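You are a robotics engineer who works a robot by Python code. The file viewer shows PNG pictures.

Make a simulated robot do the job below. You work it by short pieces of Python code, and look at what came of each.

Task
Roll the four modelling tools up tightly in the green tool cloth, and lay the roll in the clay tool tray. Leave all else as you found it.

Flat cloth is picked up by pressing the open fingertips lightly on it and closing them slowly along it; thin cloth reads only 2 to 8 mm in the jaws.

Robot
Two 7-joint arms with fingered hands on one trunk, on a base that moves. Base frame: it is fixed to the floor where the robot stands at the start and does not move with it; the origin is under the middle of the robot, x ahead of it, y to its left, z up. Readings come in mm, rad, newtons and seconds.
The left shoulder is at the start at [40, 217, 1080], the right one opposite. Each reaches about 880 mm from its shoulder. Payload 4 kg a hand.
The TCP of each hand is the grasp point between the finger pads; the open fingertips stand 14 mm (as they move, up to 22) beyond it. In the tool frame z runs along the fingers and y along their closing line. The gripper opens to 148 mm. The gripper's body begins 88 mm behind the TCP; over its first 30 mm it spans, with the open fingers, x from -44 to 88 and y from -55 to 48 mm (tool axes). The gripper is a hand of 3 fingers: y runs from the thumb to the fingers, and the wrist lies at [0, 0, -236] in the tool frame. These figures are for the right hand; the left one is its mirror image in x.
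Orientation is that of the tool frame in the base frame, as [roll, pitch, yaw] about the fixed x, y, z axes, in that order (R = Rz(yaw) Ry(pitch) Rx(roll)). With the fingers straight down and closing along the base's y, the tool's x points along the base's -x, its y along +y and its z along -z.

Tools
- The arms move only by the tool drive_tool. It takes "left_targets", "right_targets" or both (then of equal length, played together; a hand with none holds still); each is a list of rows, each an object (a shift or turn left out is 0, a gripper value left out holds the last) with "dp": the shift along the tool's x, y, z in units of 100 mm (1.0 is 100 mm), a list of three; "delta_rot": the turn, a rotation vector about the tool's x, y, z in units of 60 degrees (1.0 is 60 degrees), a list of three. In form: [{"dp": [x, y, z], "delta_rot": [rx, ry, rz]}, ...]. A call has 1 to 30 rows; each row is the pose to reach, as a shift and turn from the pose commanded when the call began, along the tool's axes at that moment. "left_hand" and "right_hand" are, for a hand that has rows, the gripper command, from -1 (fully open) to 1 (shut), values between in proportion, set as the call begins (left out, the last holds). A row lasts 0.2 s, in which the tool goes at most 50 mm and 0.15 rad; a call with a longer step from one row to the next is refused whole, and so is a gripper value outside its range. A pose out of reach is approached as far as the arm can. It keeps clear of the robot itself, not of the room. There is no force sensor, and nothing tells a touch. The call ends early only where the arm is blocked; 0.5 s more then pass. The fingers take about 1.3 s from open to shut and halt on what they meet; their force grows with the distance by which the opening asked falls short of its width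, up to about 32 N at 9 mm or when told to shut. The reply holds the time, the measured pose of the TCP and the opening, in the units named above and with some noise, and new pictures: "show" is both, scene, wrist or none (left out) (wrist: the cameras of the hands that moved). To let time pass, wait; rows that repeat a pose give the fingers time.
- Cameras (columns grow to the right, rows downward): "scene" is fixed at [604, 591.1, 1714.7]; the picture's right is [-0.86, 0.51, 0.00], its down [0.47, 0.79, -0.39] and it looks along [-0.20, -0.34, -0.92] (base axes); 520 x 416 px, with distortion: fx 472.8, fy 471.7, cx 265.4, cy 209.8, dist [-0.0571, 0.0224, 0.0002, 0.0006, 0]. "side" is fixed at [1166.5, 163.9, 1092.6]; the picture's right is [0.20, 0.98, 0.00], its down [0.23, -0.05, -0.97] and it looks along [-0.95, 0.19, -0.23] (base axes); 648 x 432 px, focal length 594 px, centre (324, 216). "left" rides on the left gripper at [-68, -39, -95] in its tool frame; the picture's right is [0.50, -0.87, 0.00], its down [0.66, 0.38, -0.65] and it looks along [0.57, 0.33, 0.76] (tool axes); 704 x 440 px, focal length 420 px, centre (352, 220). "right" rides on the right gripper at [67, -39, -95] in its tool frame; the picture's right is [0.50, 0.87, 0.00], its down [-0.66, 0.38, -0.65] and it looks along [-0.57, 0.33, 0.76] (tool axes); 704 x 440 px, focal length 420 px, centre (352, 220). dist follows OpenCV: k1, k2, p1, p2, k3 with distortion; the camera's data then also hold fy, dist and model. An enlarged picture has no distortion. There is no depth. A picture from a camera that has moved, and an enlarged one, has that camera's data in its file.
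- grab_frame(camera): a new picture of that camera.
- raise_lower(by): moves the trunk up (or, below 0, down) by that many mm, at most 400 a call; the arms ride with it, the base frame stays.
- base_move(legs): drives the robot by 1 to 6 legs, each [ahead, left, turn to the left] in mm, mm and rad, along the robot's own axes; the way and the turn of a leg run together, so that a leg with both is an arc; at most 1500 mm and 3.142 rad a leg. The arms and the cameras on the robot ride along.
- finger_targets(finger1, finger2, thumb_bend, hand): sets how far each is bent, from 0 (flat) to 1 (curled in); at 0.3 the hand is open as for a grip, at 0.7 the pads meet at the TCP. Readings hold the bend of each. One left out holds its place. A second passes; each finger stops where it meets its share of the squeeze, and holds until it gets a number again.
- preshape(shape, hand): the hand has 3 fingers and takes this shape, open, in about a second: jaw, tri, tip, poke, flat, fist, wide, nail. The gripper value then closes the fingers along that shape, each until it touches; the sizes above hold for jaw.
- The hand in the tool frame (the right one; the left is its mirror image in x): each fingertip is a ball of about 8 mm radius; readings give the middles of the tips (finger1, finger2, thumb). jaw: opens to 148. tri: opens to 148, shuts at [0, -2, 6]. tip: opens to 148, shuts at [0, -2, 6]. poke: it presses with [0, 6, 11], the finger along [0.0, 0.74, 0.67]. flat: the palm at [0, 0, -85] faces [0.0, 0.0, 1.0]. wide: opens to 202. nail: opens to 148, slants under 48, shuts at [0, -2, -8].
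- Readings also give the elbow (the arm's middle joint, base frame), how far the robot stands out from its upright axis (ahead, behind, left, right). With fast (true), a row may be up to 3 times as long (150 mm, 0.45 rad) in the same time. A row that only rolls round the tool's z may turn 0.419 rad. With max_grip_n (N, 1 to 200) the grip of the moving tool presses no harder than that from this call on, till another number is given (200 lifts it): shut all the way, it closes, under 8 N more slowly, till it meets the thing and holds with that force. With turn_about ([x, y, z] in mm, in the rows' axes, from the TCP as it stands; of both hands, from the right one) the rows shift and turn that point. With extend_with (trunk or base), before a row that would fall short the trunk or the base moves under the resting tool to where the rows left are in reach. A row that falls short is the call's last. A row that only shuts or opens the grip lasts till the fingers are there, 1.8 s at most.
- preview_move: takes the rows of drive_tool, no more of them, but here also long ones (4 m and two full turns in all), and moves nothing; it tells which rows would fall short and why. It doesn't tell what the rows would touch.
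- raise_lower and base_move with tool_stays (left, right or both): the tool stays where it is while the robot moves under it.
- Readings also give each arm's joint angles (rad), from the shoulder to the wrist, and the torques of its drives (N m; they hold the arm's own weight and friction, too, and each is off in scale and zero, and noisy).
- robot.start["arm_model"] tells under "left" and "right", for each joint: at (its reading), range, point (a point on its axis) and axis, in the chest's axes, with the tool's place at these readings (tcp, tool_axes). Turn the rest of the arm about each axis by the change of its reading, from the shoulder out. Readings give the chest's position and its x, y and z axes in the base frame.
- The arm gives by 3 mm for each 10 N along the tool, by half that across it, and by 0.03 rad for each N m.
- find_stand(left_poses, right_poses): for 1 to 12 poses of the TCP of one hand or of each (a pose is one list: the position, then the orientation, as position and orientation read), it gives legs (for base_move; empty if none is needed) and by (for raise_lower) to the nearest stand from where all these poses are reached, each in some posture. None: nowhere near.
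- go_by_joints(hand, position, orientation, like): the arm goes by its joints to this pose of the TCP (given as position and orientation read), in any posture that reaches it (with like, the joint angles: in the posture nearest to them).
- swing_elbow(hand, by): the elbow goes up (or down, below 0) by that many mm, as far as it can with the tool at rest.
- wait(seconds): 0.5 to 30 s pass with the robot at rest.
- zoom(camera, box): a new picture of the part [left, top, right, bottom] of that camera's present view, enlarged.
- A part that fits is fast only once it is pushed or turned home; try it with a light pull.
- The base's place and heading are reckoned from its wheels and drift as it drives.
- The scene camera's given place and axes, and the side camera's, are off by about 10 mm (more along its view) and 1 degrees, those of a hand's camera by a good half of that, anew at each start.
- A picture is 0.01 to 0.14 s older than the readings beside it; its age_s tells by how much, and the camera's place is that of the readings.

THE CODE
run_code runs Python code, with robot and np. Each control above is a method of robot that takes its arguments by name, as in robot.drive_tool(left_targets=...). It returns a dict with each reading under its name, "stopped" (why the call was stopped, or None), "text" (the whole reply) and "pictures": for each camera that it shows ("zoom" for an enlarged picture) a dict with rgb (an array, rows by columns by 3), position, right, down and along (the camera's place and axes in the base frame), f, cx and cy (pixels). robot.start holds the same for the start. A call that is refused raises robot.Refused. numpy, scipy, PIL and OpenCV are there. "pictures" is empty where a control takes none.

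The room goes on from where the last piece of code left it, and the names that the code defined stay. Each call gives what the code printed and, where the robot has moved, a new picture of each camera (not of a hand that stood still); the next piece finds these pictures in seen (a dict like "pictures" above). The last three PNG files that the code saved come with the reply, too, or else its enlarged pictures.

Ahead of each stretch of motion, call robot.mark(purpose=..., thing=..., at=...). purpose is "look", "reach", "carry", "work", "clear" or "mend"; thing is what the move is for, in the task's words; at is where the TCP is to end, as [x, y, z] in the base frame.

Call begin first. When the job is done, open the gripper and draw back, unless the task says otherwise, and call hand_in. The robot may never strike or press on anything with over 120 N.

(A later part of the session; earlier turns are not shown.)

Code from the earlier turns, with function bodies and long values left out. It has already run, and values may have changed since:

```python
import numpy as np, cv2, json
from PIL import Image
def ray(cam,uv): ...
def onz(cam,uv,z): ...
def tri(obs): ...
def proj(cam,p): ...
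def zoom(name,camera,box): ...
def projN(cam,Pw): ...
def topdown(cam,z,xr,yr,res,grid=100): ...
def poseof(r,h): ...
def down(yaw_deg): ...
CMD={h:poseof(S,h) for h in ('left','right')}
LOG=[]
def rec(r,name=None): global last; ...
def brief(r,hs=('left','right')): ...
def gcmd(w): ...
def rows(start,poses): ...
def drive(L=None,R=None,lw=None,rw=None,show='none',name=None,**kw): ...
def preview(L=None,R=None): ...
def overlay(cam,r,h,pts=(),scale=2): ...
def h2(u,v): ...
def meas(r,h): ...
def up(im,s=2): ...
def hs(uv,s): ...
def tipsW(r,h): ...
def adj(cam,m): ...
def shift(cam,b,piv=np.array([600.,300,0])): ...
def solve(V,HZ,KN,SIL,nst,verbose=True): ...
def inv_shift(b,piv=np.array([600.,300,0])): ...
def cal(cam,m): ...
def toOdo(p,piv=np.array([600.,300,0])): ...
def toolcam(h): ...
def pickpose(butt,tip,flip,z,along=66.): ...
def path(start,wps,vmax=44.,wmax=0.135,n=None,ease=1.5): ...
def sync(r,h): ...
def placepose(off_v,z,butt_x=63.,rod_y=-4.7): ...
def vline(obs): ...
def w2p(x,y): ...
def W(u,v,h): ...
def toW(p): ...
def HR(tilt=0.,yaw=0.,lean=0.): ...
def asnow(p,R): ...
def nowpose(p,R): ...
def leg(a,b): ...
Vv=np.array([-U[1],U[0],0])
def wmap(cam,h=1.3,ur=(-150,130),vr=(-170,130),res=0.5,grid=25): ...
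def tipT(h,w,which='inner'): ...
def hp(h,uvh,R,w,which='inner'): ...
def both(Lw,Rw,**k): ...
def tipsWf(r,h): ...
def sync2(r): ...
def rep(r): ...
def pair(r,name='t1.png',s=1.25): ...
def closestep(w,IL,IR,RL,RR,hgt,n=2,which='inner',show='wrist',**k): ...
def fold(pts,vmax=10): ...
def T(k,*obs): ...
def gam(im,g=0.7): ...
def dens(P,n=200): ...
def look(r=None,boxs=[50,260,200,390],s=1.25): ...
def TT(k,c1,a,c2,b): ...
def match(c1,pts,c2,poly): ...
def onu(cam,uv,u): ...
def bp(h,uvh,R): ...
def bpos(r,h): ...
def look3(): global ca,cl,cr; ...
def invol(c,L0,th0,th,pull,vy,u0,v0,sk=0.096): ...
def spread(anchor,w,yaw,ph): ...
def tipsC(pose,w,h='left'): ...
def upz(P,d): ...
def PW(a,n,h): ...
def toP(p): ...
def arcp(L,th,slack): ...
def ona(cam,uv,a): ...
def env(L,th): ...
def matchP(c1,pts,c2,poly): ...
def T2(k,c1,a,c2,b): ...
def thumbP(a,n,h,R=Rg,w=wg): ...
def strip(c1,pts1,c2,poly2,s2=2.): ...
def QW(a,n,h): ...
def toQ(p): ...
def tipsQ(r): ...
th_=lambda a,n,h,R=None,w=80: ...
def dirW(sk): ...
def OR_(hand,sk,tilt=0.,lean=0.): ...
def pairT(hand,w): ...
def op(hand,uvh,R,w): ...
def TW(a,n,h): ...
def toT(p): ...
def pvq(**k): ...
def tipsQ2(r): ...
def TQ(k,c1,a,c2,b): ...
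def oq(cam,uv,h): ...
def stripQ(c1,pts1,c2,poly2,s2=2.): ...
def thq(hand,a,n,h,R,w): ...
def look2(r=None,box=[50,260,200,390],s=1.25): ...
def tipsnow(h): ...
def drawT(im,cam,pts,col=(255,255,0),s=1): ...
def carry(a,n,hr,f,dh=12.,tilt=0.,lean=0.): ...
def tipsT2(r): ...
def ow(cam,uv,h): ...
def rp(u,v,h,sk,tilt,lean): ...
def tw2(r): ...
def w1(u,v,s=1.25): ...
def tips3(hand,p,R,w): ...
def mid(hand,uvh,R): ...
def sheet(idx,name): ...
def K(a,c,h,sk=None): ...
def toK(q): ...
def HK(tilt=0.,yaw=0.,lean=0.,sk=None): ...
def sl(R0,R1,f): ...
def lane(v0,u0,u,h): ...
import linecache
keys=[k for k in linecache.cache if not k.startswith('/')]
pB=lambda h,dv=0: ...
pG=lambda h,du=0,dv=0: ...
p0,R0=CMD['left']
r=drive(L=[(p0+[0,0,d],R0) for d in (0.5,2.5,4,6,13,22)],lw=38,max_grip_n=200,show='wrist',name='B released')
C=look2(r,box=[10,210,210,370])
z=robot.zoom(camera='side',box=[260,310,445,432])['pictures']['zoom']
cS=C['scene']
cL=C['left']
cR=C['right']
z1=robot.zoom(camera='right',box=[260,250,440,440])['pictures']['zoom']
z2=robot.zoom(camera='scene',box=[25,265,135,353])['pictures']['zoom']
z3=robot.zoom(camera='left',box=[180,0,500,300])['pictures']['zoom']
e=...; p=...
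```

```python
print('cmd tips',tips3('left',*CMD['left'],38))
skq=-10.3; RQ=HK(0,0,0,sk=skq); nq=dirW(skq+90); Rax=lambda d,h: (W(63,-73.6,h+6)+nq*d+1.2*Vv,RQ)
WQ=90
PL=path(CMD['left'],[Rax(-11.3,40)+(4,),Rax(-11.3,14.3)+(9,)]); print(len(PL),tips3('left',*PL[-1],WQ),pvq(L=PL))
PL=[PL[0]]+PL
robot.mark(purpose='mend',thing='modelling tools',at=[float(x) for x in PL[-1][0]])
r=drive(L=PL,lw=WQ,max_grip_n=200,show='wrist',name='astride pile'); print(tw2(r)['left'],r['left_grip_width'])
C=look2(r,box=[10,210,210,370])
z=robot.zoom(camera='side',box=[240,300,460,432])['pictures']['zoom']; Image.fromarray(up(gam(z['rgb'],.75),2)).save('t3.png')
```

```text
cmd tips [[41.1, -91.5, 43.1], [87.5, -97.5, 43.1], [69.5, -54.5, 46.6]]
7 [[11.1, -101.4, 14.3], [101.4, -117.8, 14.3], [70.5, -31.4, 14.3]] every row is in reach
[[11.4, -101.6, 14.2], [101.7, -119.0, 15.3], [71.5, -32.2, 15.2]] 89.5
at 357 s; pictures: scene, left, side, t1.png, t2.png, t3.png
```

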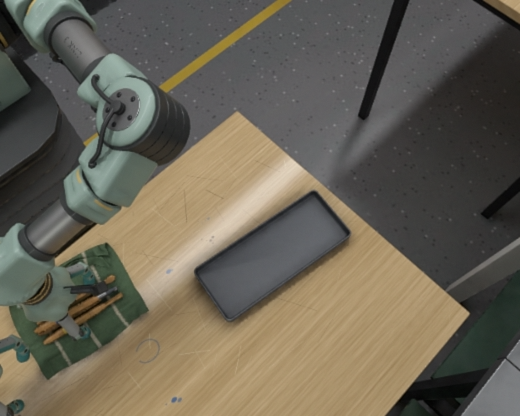

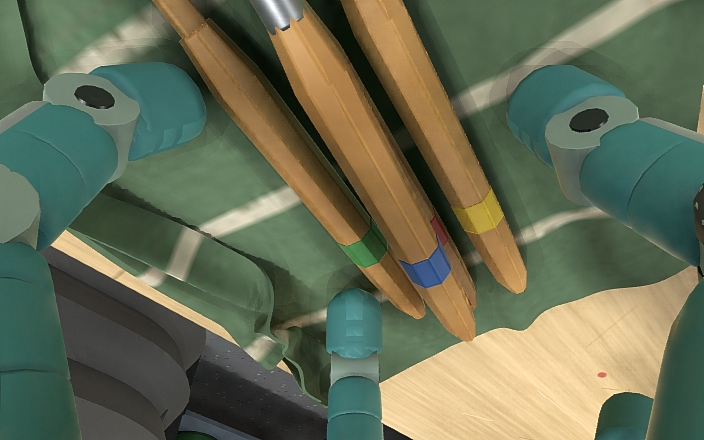

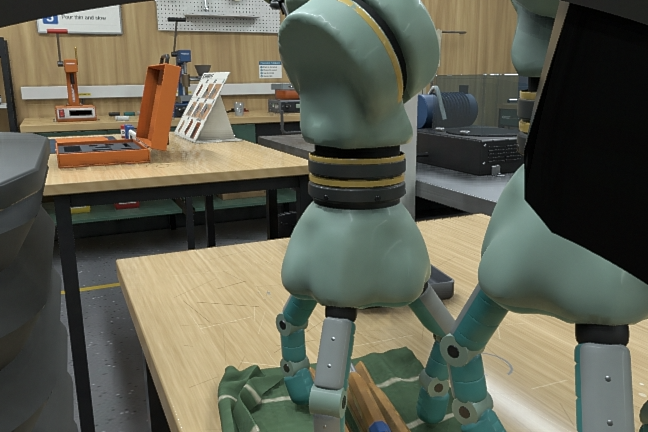

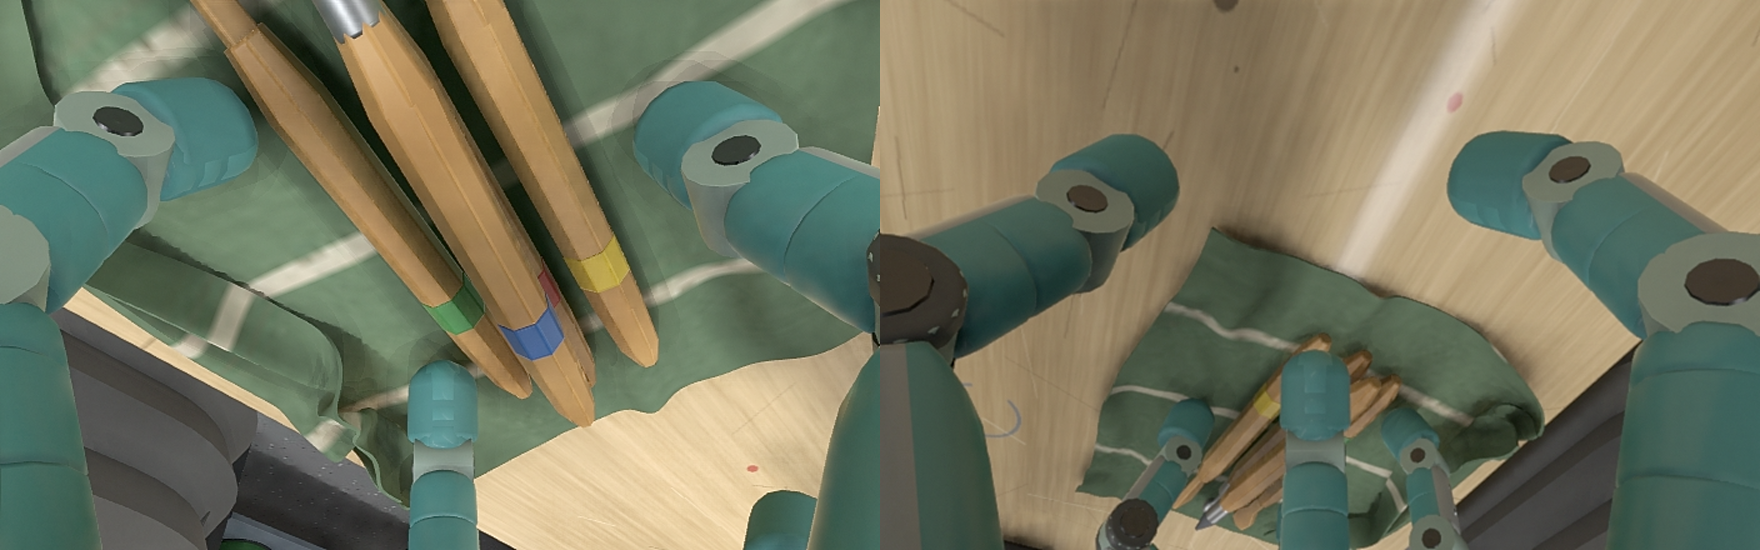

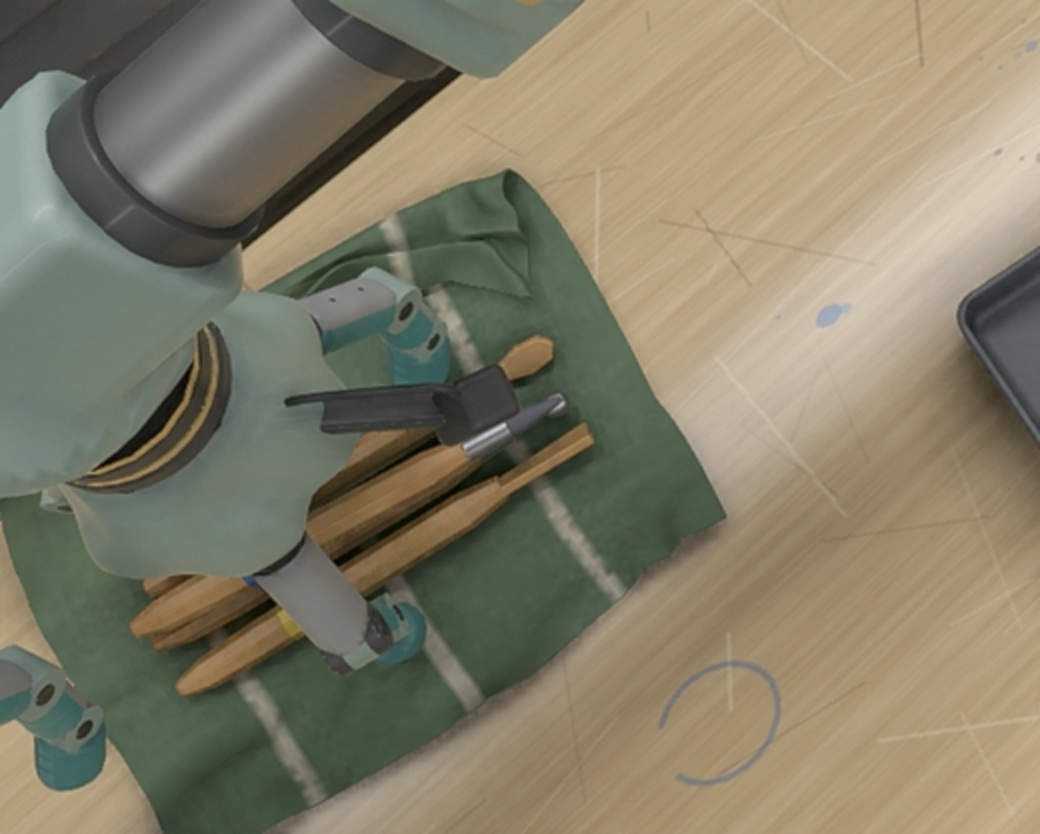

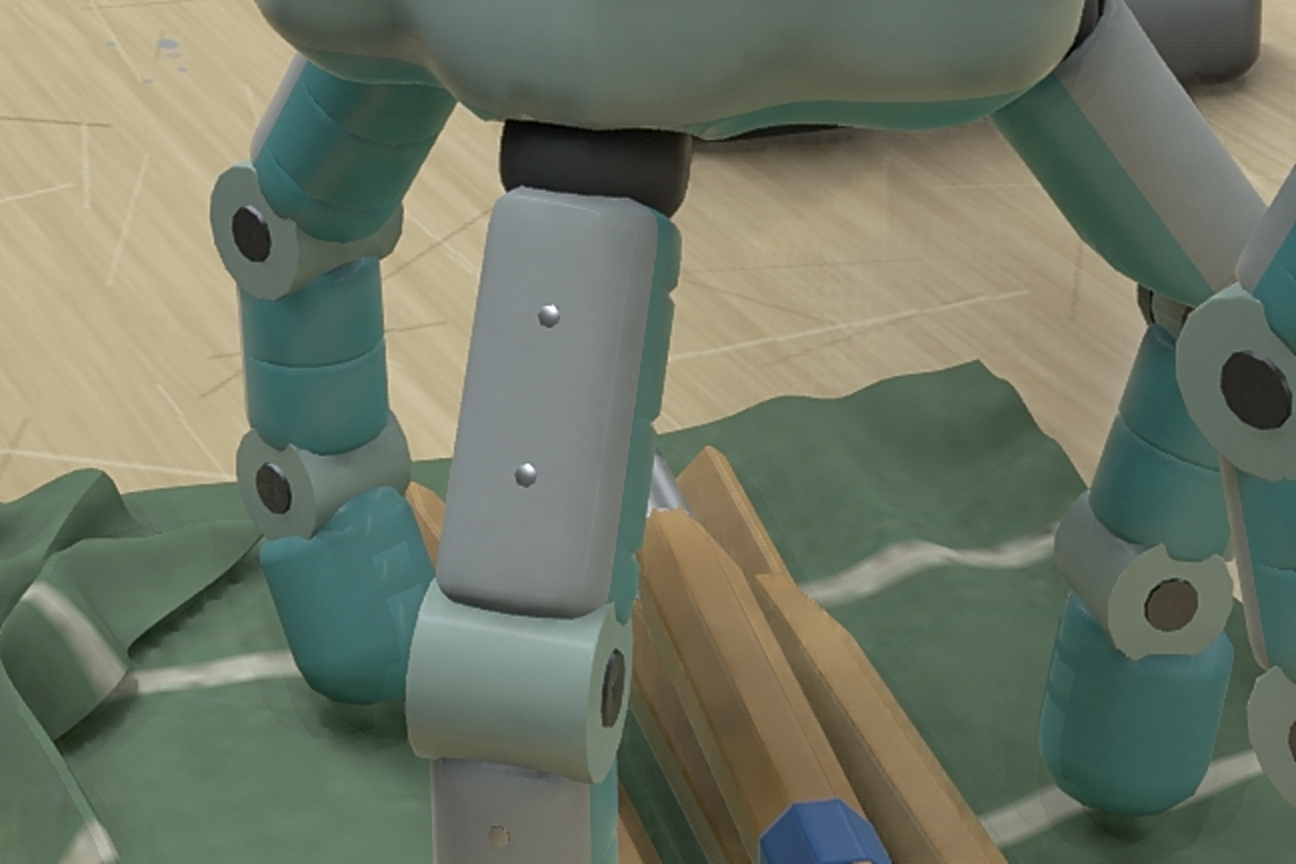

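```python
PL=[Rax(-11.3+6.2*min(1,(i+0.5)/5),11.3) for i in range(10)]
r=drive(L=PL,lw=55,max_grip_n=4,show='wrist',name='close gaps'); print(tw2(r)['left'],r['left_grip_width'],r['left_fingertips'])
C=look2(r,box=[25,265,135,353])
z=robot.zoom(camera='right',box=[260,250,440,440])['pictures']['zoom']; Image.fromarray(up(gam(z['rgb'],.6),2)).save('t3.png')
```

```text
[[28.0, -91.2, 10.7], [89.7, -103.0, 10.9], [68.2, -43.8, 10.0]] 55.0 [[-31.2, 17.8, 5.7], [31.6, 18.1, 5.6], [-0.3, -36.2, 6.3]]
at 359 s; pictures: scene, left, side, t1.png, t2.png, t3.png
```

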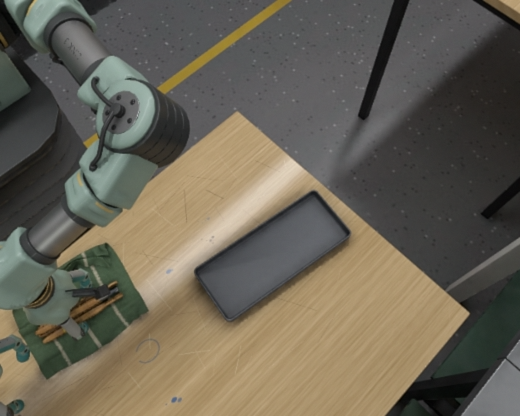

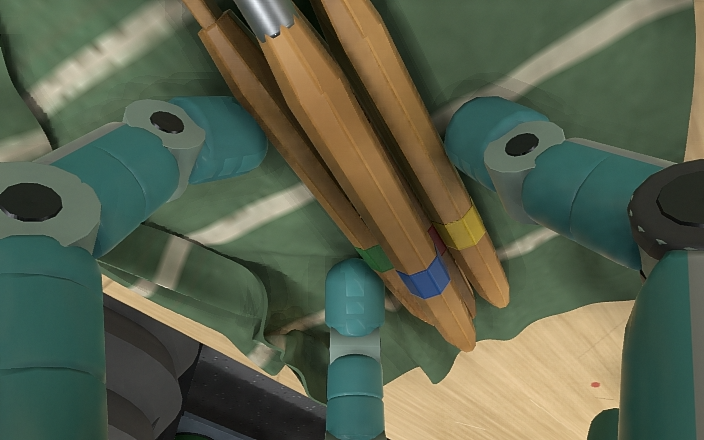

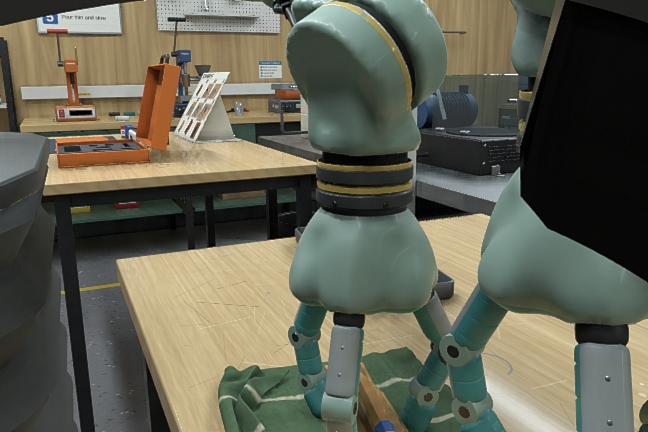

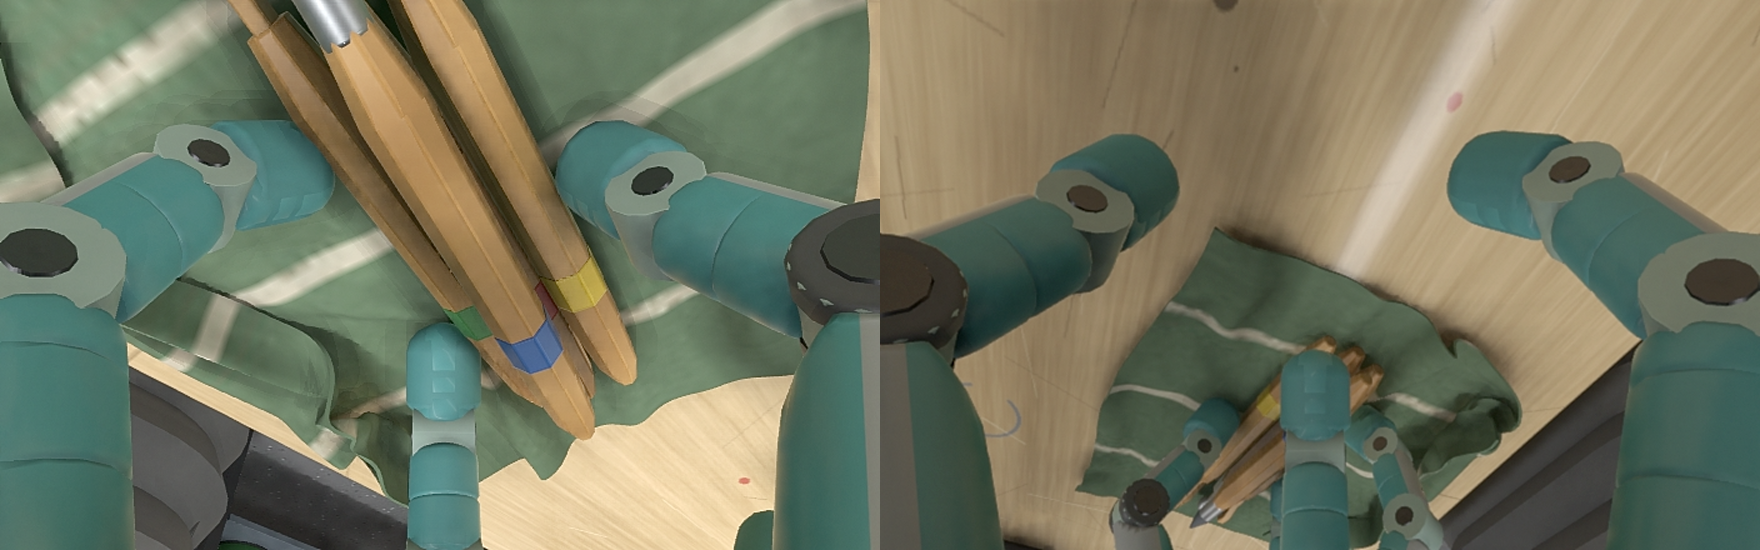

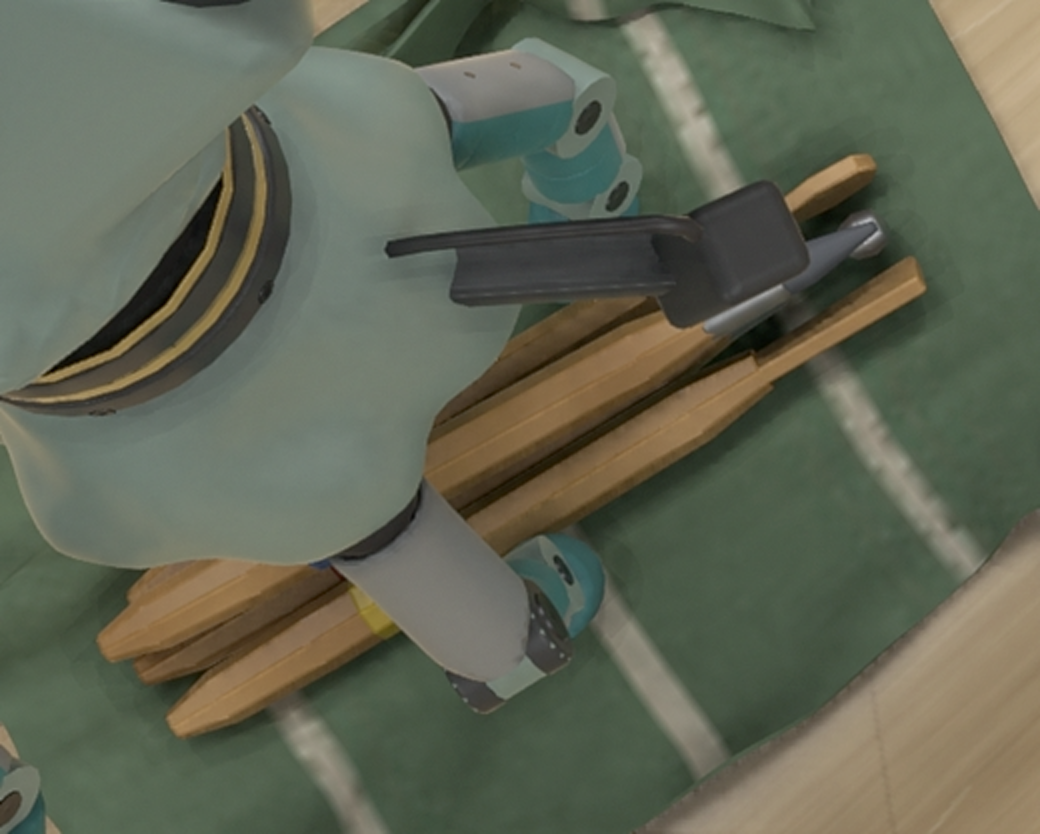

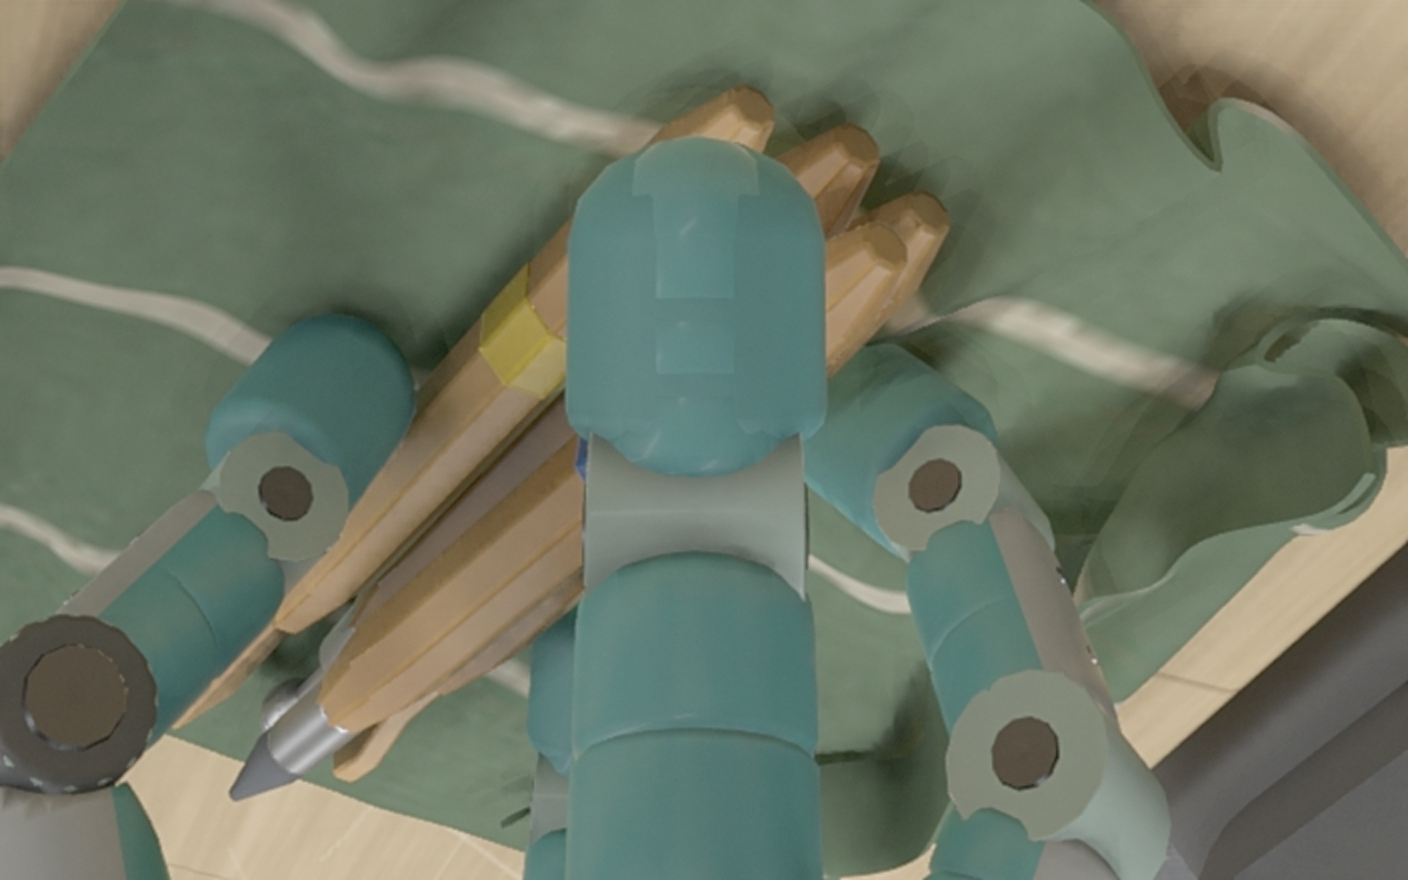

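```python
p0,R0=CMD['left']
r=drive(L=[(p0+[0,0,1.2],R0),(p0+[0,0,1.8],R0),(p0+[0,0,1.8],R0)],lw=50,max_grip_n=4,name='hold row'); print(tw2(r)['left'],r['left_grip_width'],r['left_fingertips'])
R1=HK(0,0,0,sk=-7.0); p1=p0+np.array([0,0,1.8])-12.5*dirW(82)+1.0*dirW(-8)
r=drive(L=path(CMD['left'],[(p1,R1)],vmax=3.5),show='wrist',name='slide pile'); print(tw2(r)['left'],r['left_grip_width'],r['left_fingertips'])
C=look2(r,box=[10,210,210,370])
z=robot.zoom(camera='right',box=[260,250,440,440])['pictures']['zoom']; Image.fromarray(up(gam(z['rgb'],.6),2)).save('t3.png')
```

```text
[[31.4, -90.6, 13.6], [87.3, -101.0, 13.1], [68.4, -46.4, 13.8]] 50.4 [[-28.4, 16.5, 6.1], [28.5, 16.5, 6.7], [-0.1, -33.7, 6.0]]
[[32.7, -104.4, 11.2], [90.5, -111.9, 11.1], [67.0, -58.7, 11.8]] 50.0 [[-28.4, 16.8, 6.3], [29.9, 17.1, 6.4], [0.0, -32.8, 5.8]]
at 363 s; pictures: scene, left, side, t1.png, t2.png, t3.png
```

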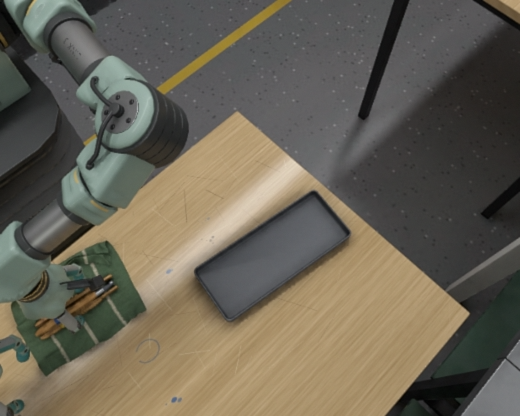

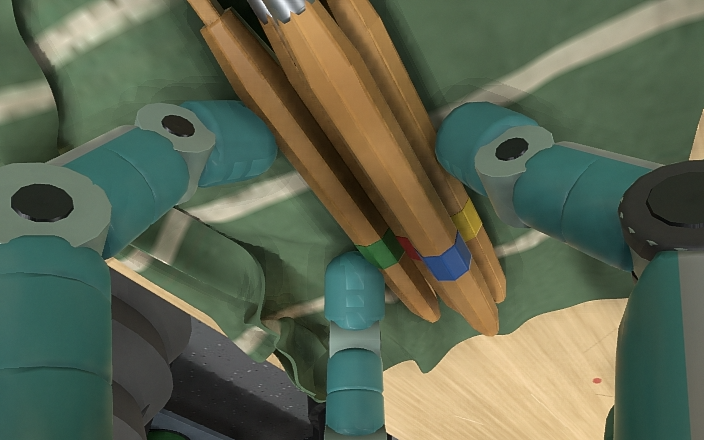

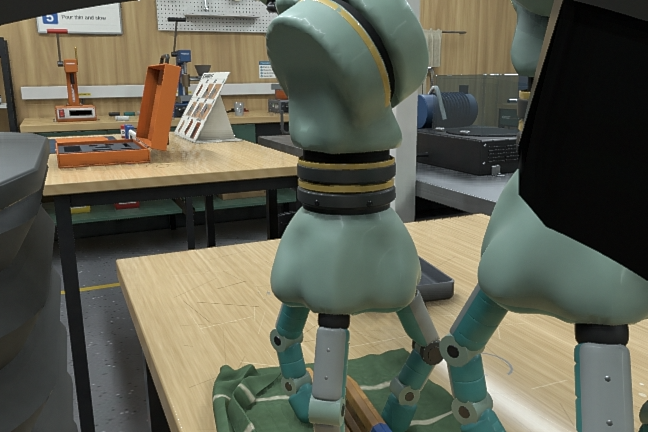

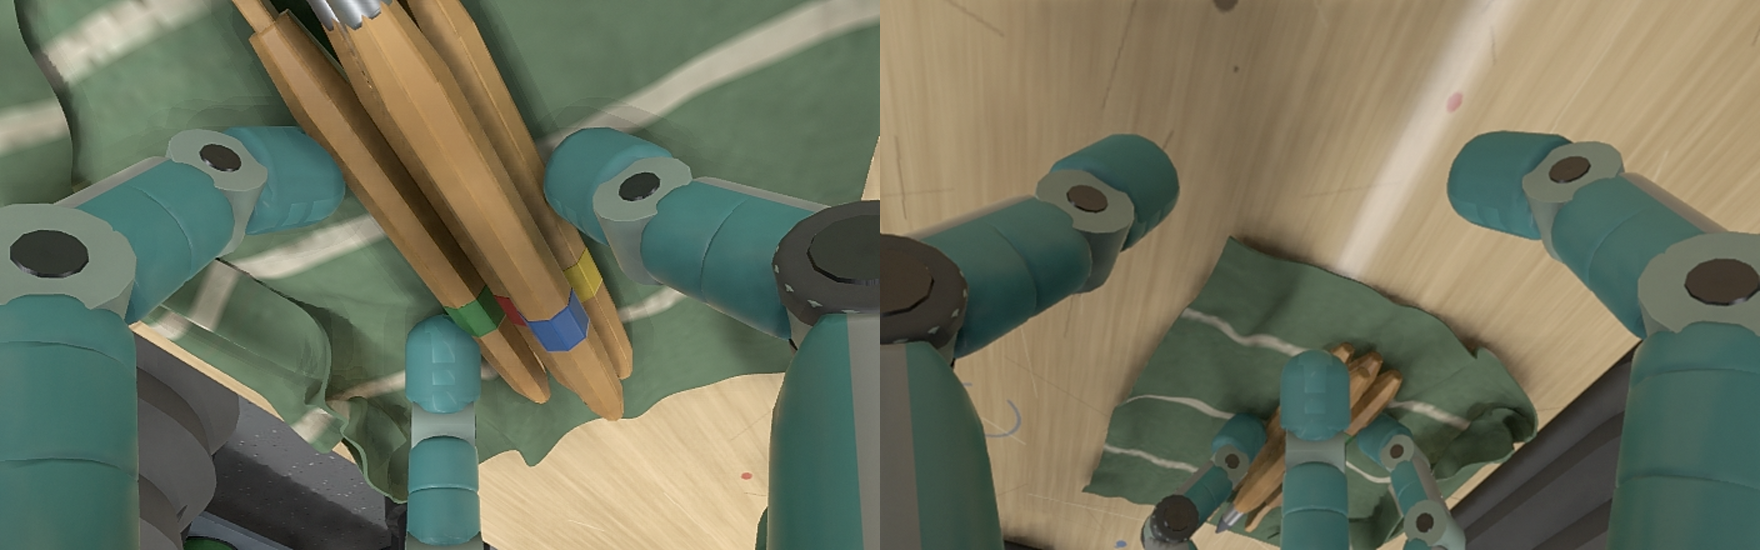

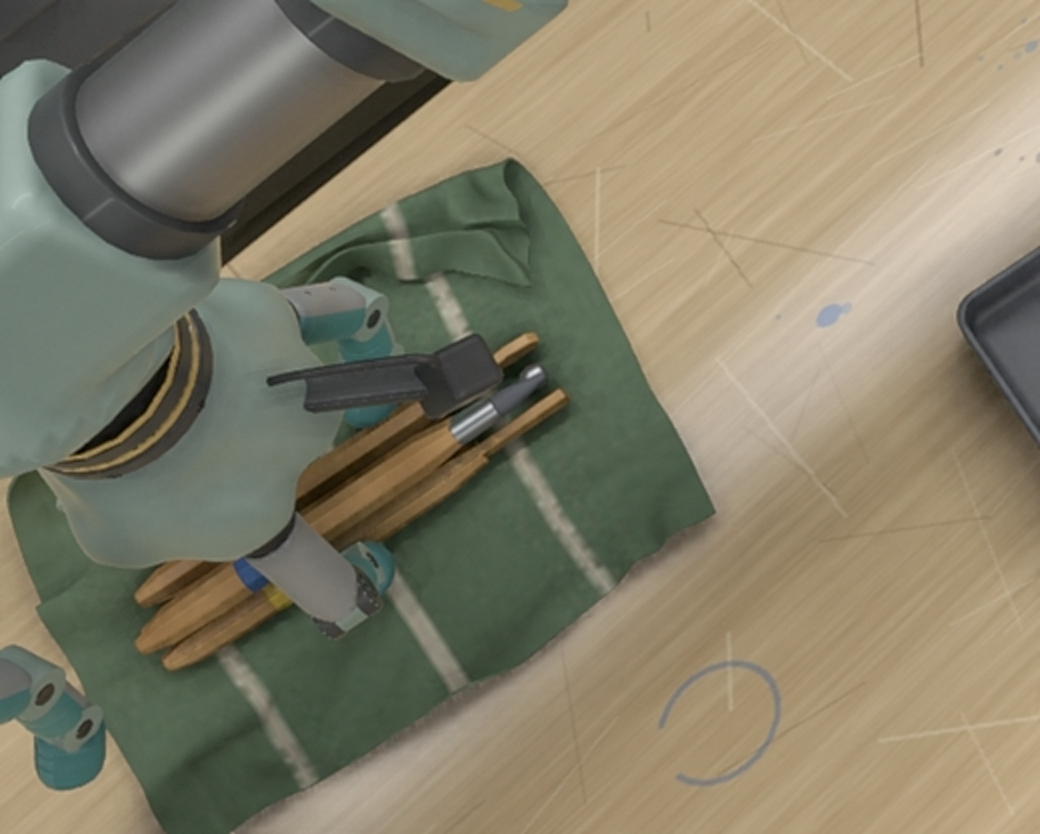

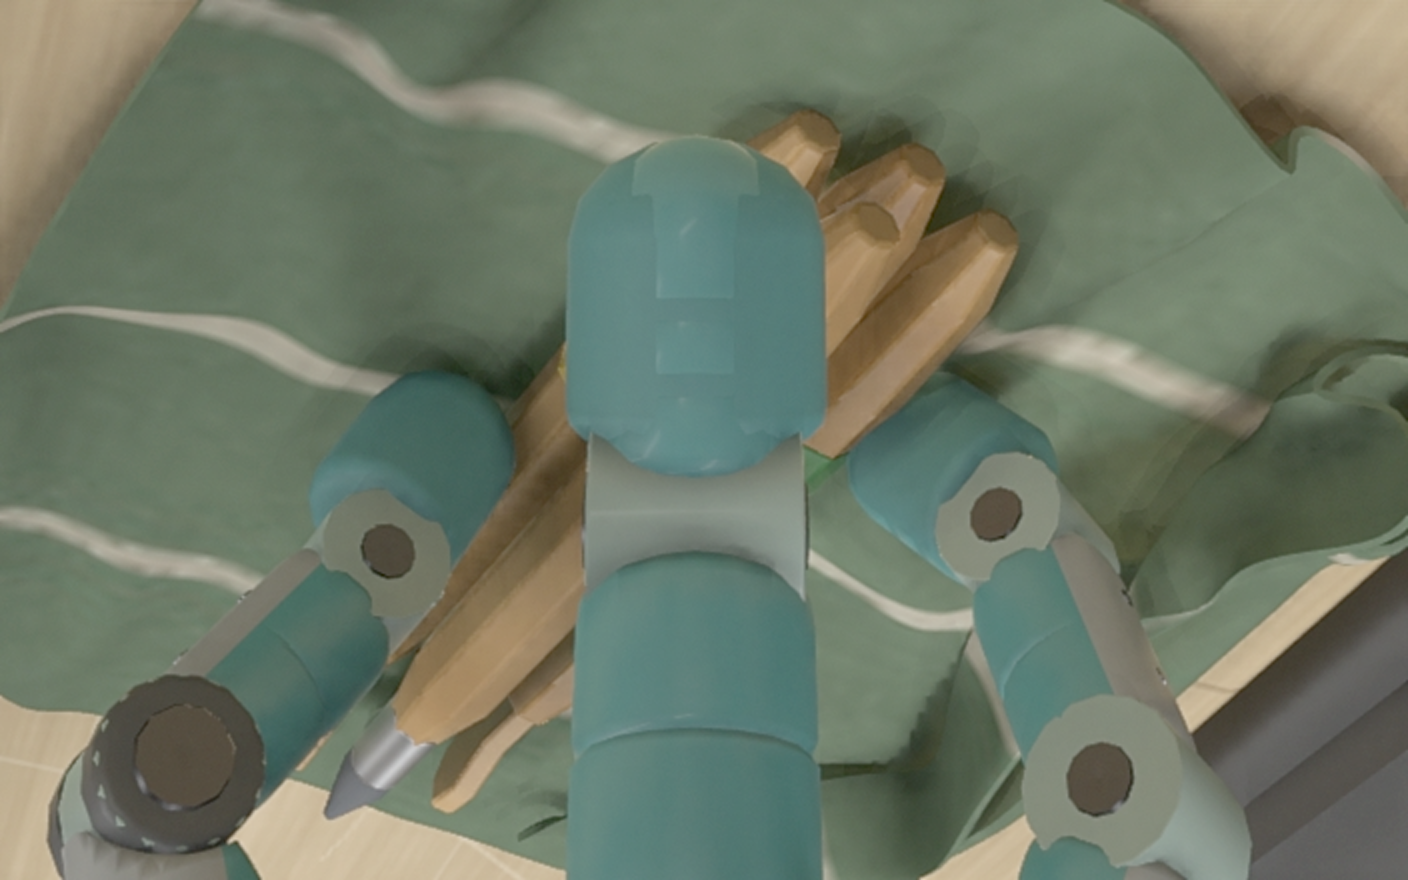

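```python
cS=C['scene']; cL=C['left']; cZ=cal(z,'right')
for nm,obs in {'B butt':[(cL,w1(612,415)),(cS,h2(140,643)),(cZ,h2(875,220))],'Y butt':[(cL,w1(626,374)),(cS,h2(167,664)),(cZ,h2(815,125))],'G butt':[(cL,w1(540,399)),(cS,h2(139,599)),(cZ,h2(995,228))],
   'G tip':[(cS,h2(536,338)),(cZ,h2(445,803))],'B tip':[(cS,h2(541,371)),(cZ,h2(331,812))]}.items():
    p,e=tri(obs); print(nm,toW(p).round(1),np.round(e,1))
print('R butt',ow(cZ,h2(918,160),7.6),'R ball',ow(cS,h2(535,378),7.6),'Y tip',ow(cS,h2(566,396),7.6))
for k,p in {'cornerL':(715,513),'hem s1':(605,592),'hem s2':(458,690),'hem s3':(308,785),'edgeL':(640,378),'edgeR':(75,675)}.items(): print(k,ow(cS,h2(*p),2.5))
print('cornerR',ow(C['right'],w1(1229-880,236),4))
```

```text
B butt [135.9 -85.3  18.9] [0.6 0.9 0.3]
Y butt [135.9 -77.9   7.8] [0.8 0.5 0.2]
G butt [ 129.9 -103.3    8.9] [0.3 0.6 0.4]
G tip [-27.5 -82.8  10.9] [0.9 0.9]
B tip [-21.9 -66.   19.3] [1. 1.]
R butt [135.2, -90.9, 7.6] R ball [-18.0, -71.4, 7.6] Y tip [-22.1, -58.1, 7.6]
cornerL [-34.3, 11.9, 2.5]
hem s1 [11.3, 6.7, 2.5]
hem s2 [69.0, -2.2, 2.5]
hem s3 [125.1, -12.3, 2.5]
edgeL [-45.5, -46.5, 2.5]
edgeR [162.5, -100.0, 2.5]
cornerR [167.2, -19.6, 4.0]
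at 363 s; pictures: none, as the robot has not moved
```

```python
print([(i,LOG[i][0],list(LOG[i][1].get('pictures',{}).keys())) for i in range(32,50)])
sheet([33,41,42],'t1.png'); sheet([45,46,47],'t2.png'); sheet([76,77,79],'t3.png')
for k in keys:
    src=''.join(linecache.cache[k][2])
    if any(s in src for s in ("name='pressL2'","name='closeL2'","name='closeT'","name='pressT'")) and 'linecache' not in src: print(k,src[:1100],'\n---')
```

```text
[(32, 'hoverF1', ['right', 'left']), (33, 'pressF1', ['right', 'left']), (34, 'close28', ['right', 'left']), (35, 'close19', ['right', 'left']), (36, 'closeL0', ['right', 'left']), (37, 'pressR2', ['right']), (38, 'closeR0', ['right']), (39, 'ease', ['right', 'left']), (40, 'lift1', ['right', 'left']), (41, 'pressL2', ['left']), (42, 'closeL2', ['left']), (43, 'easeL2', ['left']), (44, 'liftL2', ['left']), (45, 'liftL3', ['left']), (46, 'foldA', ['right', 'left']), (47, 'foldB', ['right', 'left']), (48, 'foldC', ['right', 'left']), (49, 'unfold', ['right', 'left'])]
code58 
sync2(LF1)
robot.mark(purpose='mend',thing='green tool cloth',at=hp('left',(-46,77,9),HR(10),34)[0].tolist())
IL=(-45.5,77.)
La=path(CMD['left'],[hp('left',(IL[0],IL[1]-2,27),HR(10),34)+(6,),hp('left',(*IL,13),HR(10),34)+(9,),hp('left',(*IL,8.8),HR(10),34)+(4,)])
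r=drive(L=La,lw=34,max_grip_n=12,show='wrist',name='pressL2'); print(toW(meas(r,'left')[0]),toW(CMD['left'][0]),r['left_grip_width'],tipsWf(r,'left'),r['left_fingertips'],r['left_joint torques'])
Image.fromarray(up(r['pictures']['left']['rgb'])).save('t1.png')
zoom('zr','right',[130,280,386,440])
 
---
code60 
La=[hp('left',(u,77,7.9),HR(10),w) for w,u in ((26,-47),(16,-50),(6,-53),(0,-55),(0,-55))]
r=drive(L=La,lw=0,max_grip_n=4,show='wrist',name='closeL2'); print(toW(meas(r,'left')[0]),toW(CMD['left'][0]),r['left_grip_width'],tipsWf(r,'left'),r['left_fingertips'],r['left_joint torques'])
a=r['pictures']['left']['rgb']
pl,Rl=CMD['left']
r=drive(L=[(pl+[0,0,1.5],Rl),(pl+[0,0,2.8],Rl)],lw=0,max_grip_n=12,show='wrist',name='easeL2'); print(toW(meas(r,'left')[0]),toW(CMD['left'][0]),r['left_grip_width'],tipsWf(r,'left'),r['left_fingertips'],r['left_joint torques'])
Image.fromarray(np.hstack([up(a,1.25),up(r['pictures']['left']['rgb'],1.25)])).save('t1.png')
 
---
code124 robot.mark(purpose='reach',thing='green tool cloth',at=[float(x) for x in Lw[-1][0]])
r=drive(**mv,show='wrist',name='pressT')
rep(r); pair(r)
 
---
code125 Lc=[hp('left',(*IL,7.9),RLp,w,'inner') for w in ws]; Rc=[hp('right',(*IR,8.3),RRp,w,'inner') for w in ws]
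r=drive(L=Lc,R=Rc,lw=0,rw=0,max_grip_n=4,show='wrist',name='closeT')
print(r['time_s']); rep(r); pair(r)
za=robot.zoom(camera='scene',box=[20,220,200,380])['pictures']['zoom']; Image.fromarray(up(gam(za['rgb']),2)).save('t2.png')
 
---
at 363 s; pictures: t1.png, t2.png, t3.png
```

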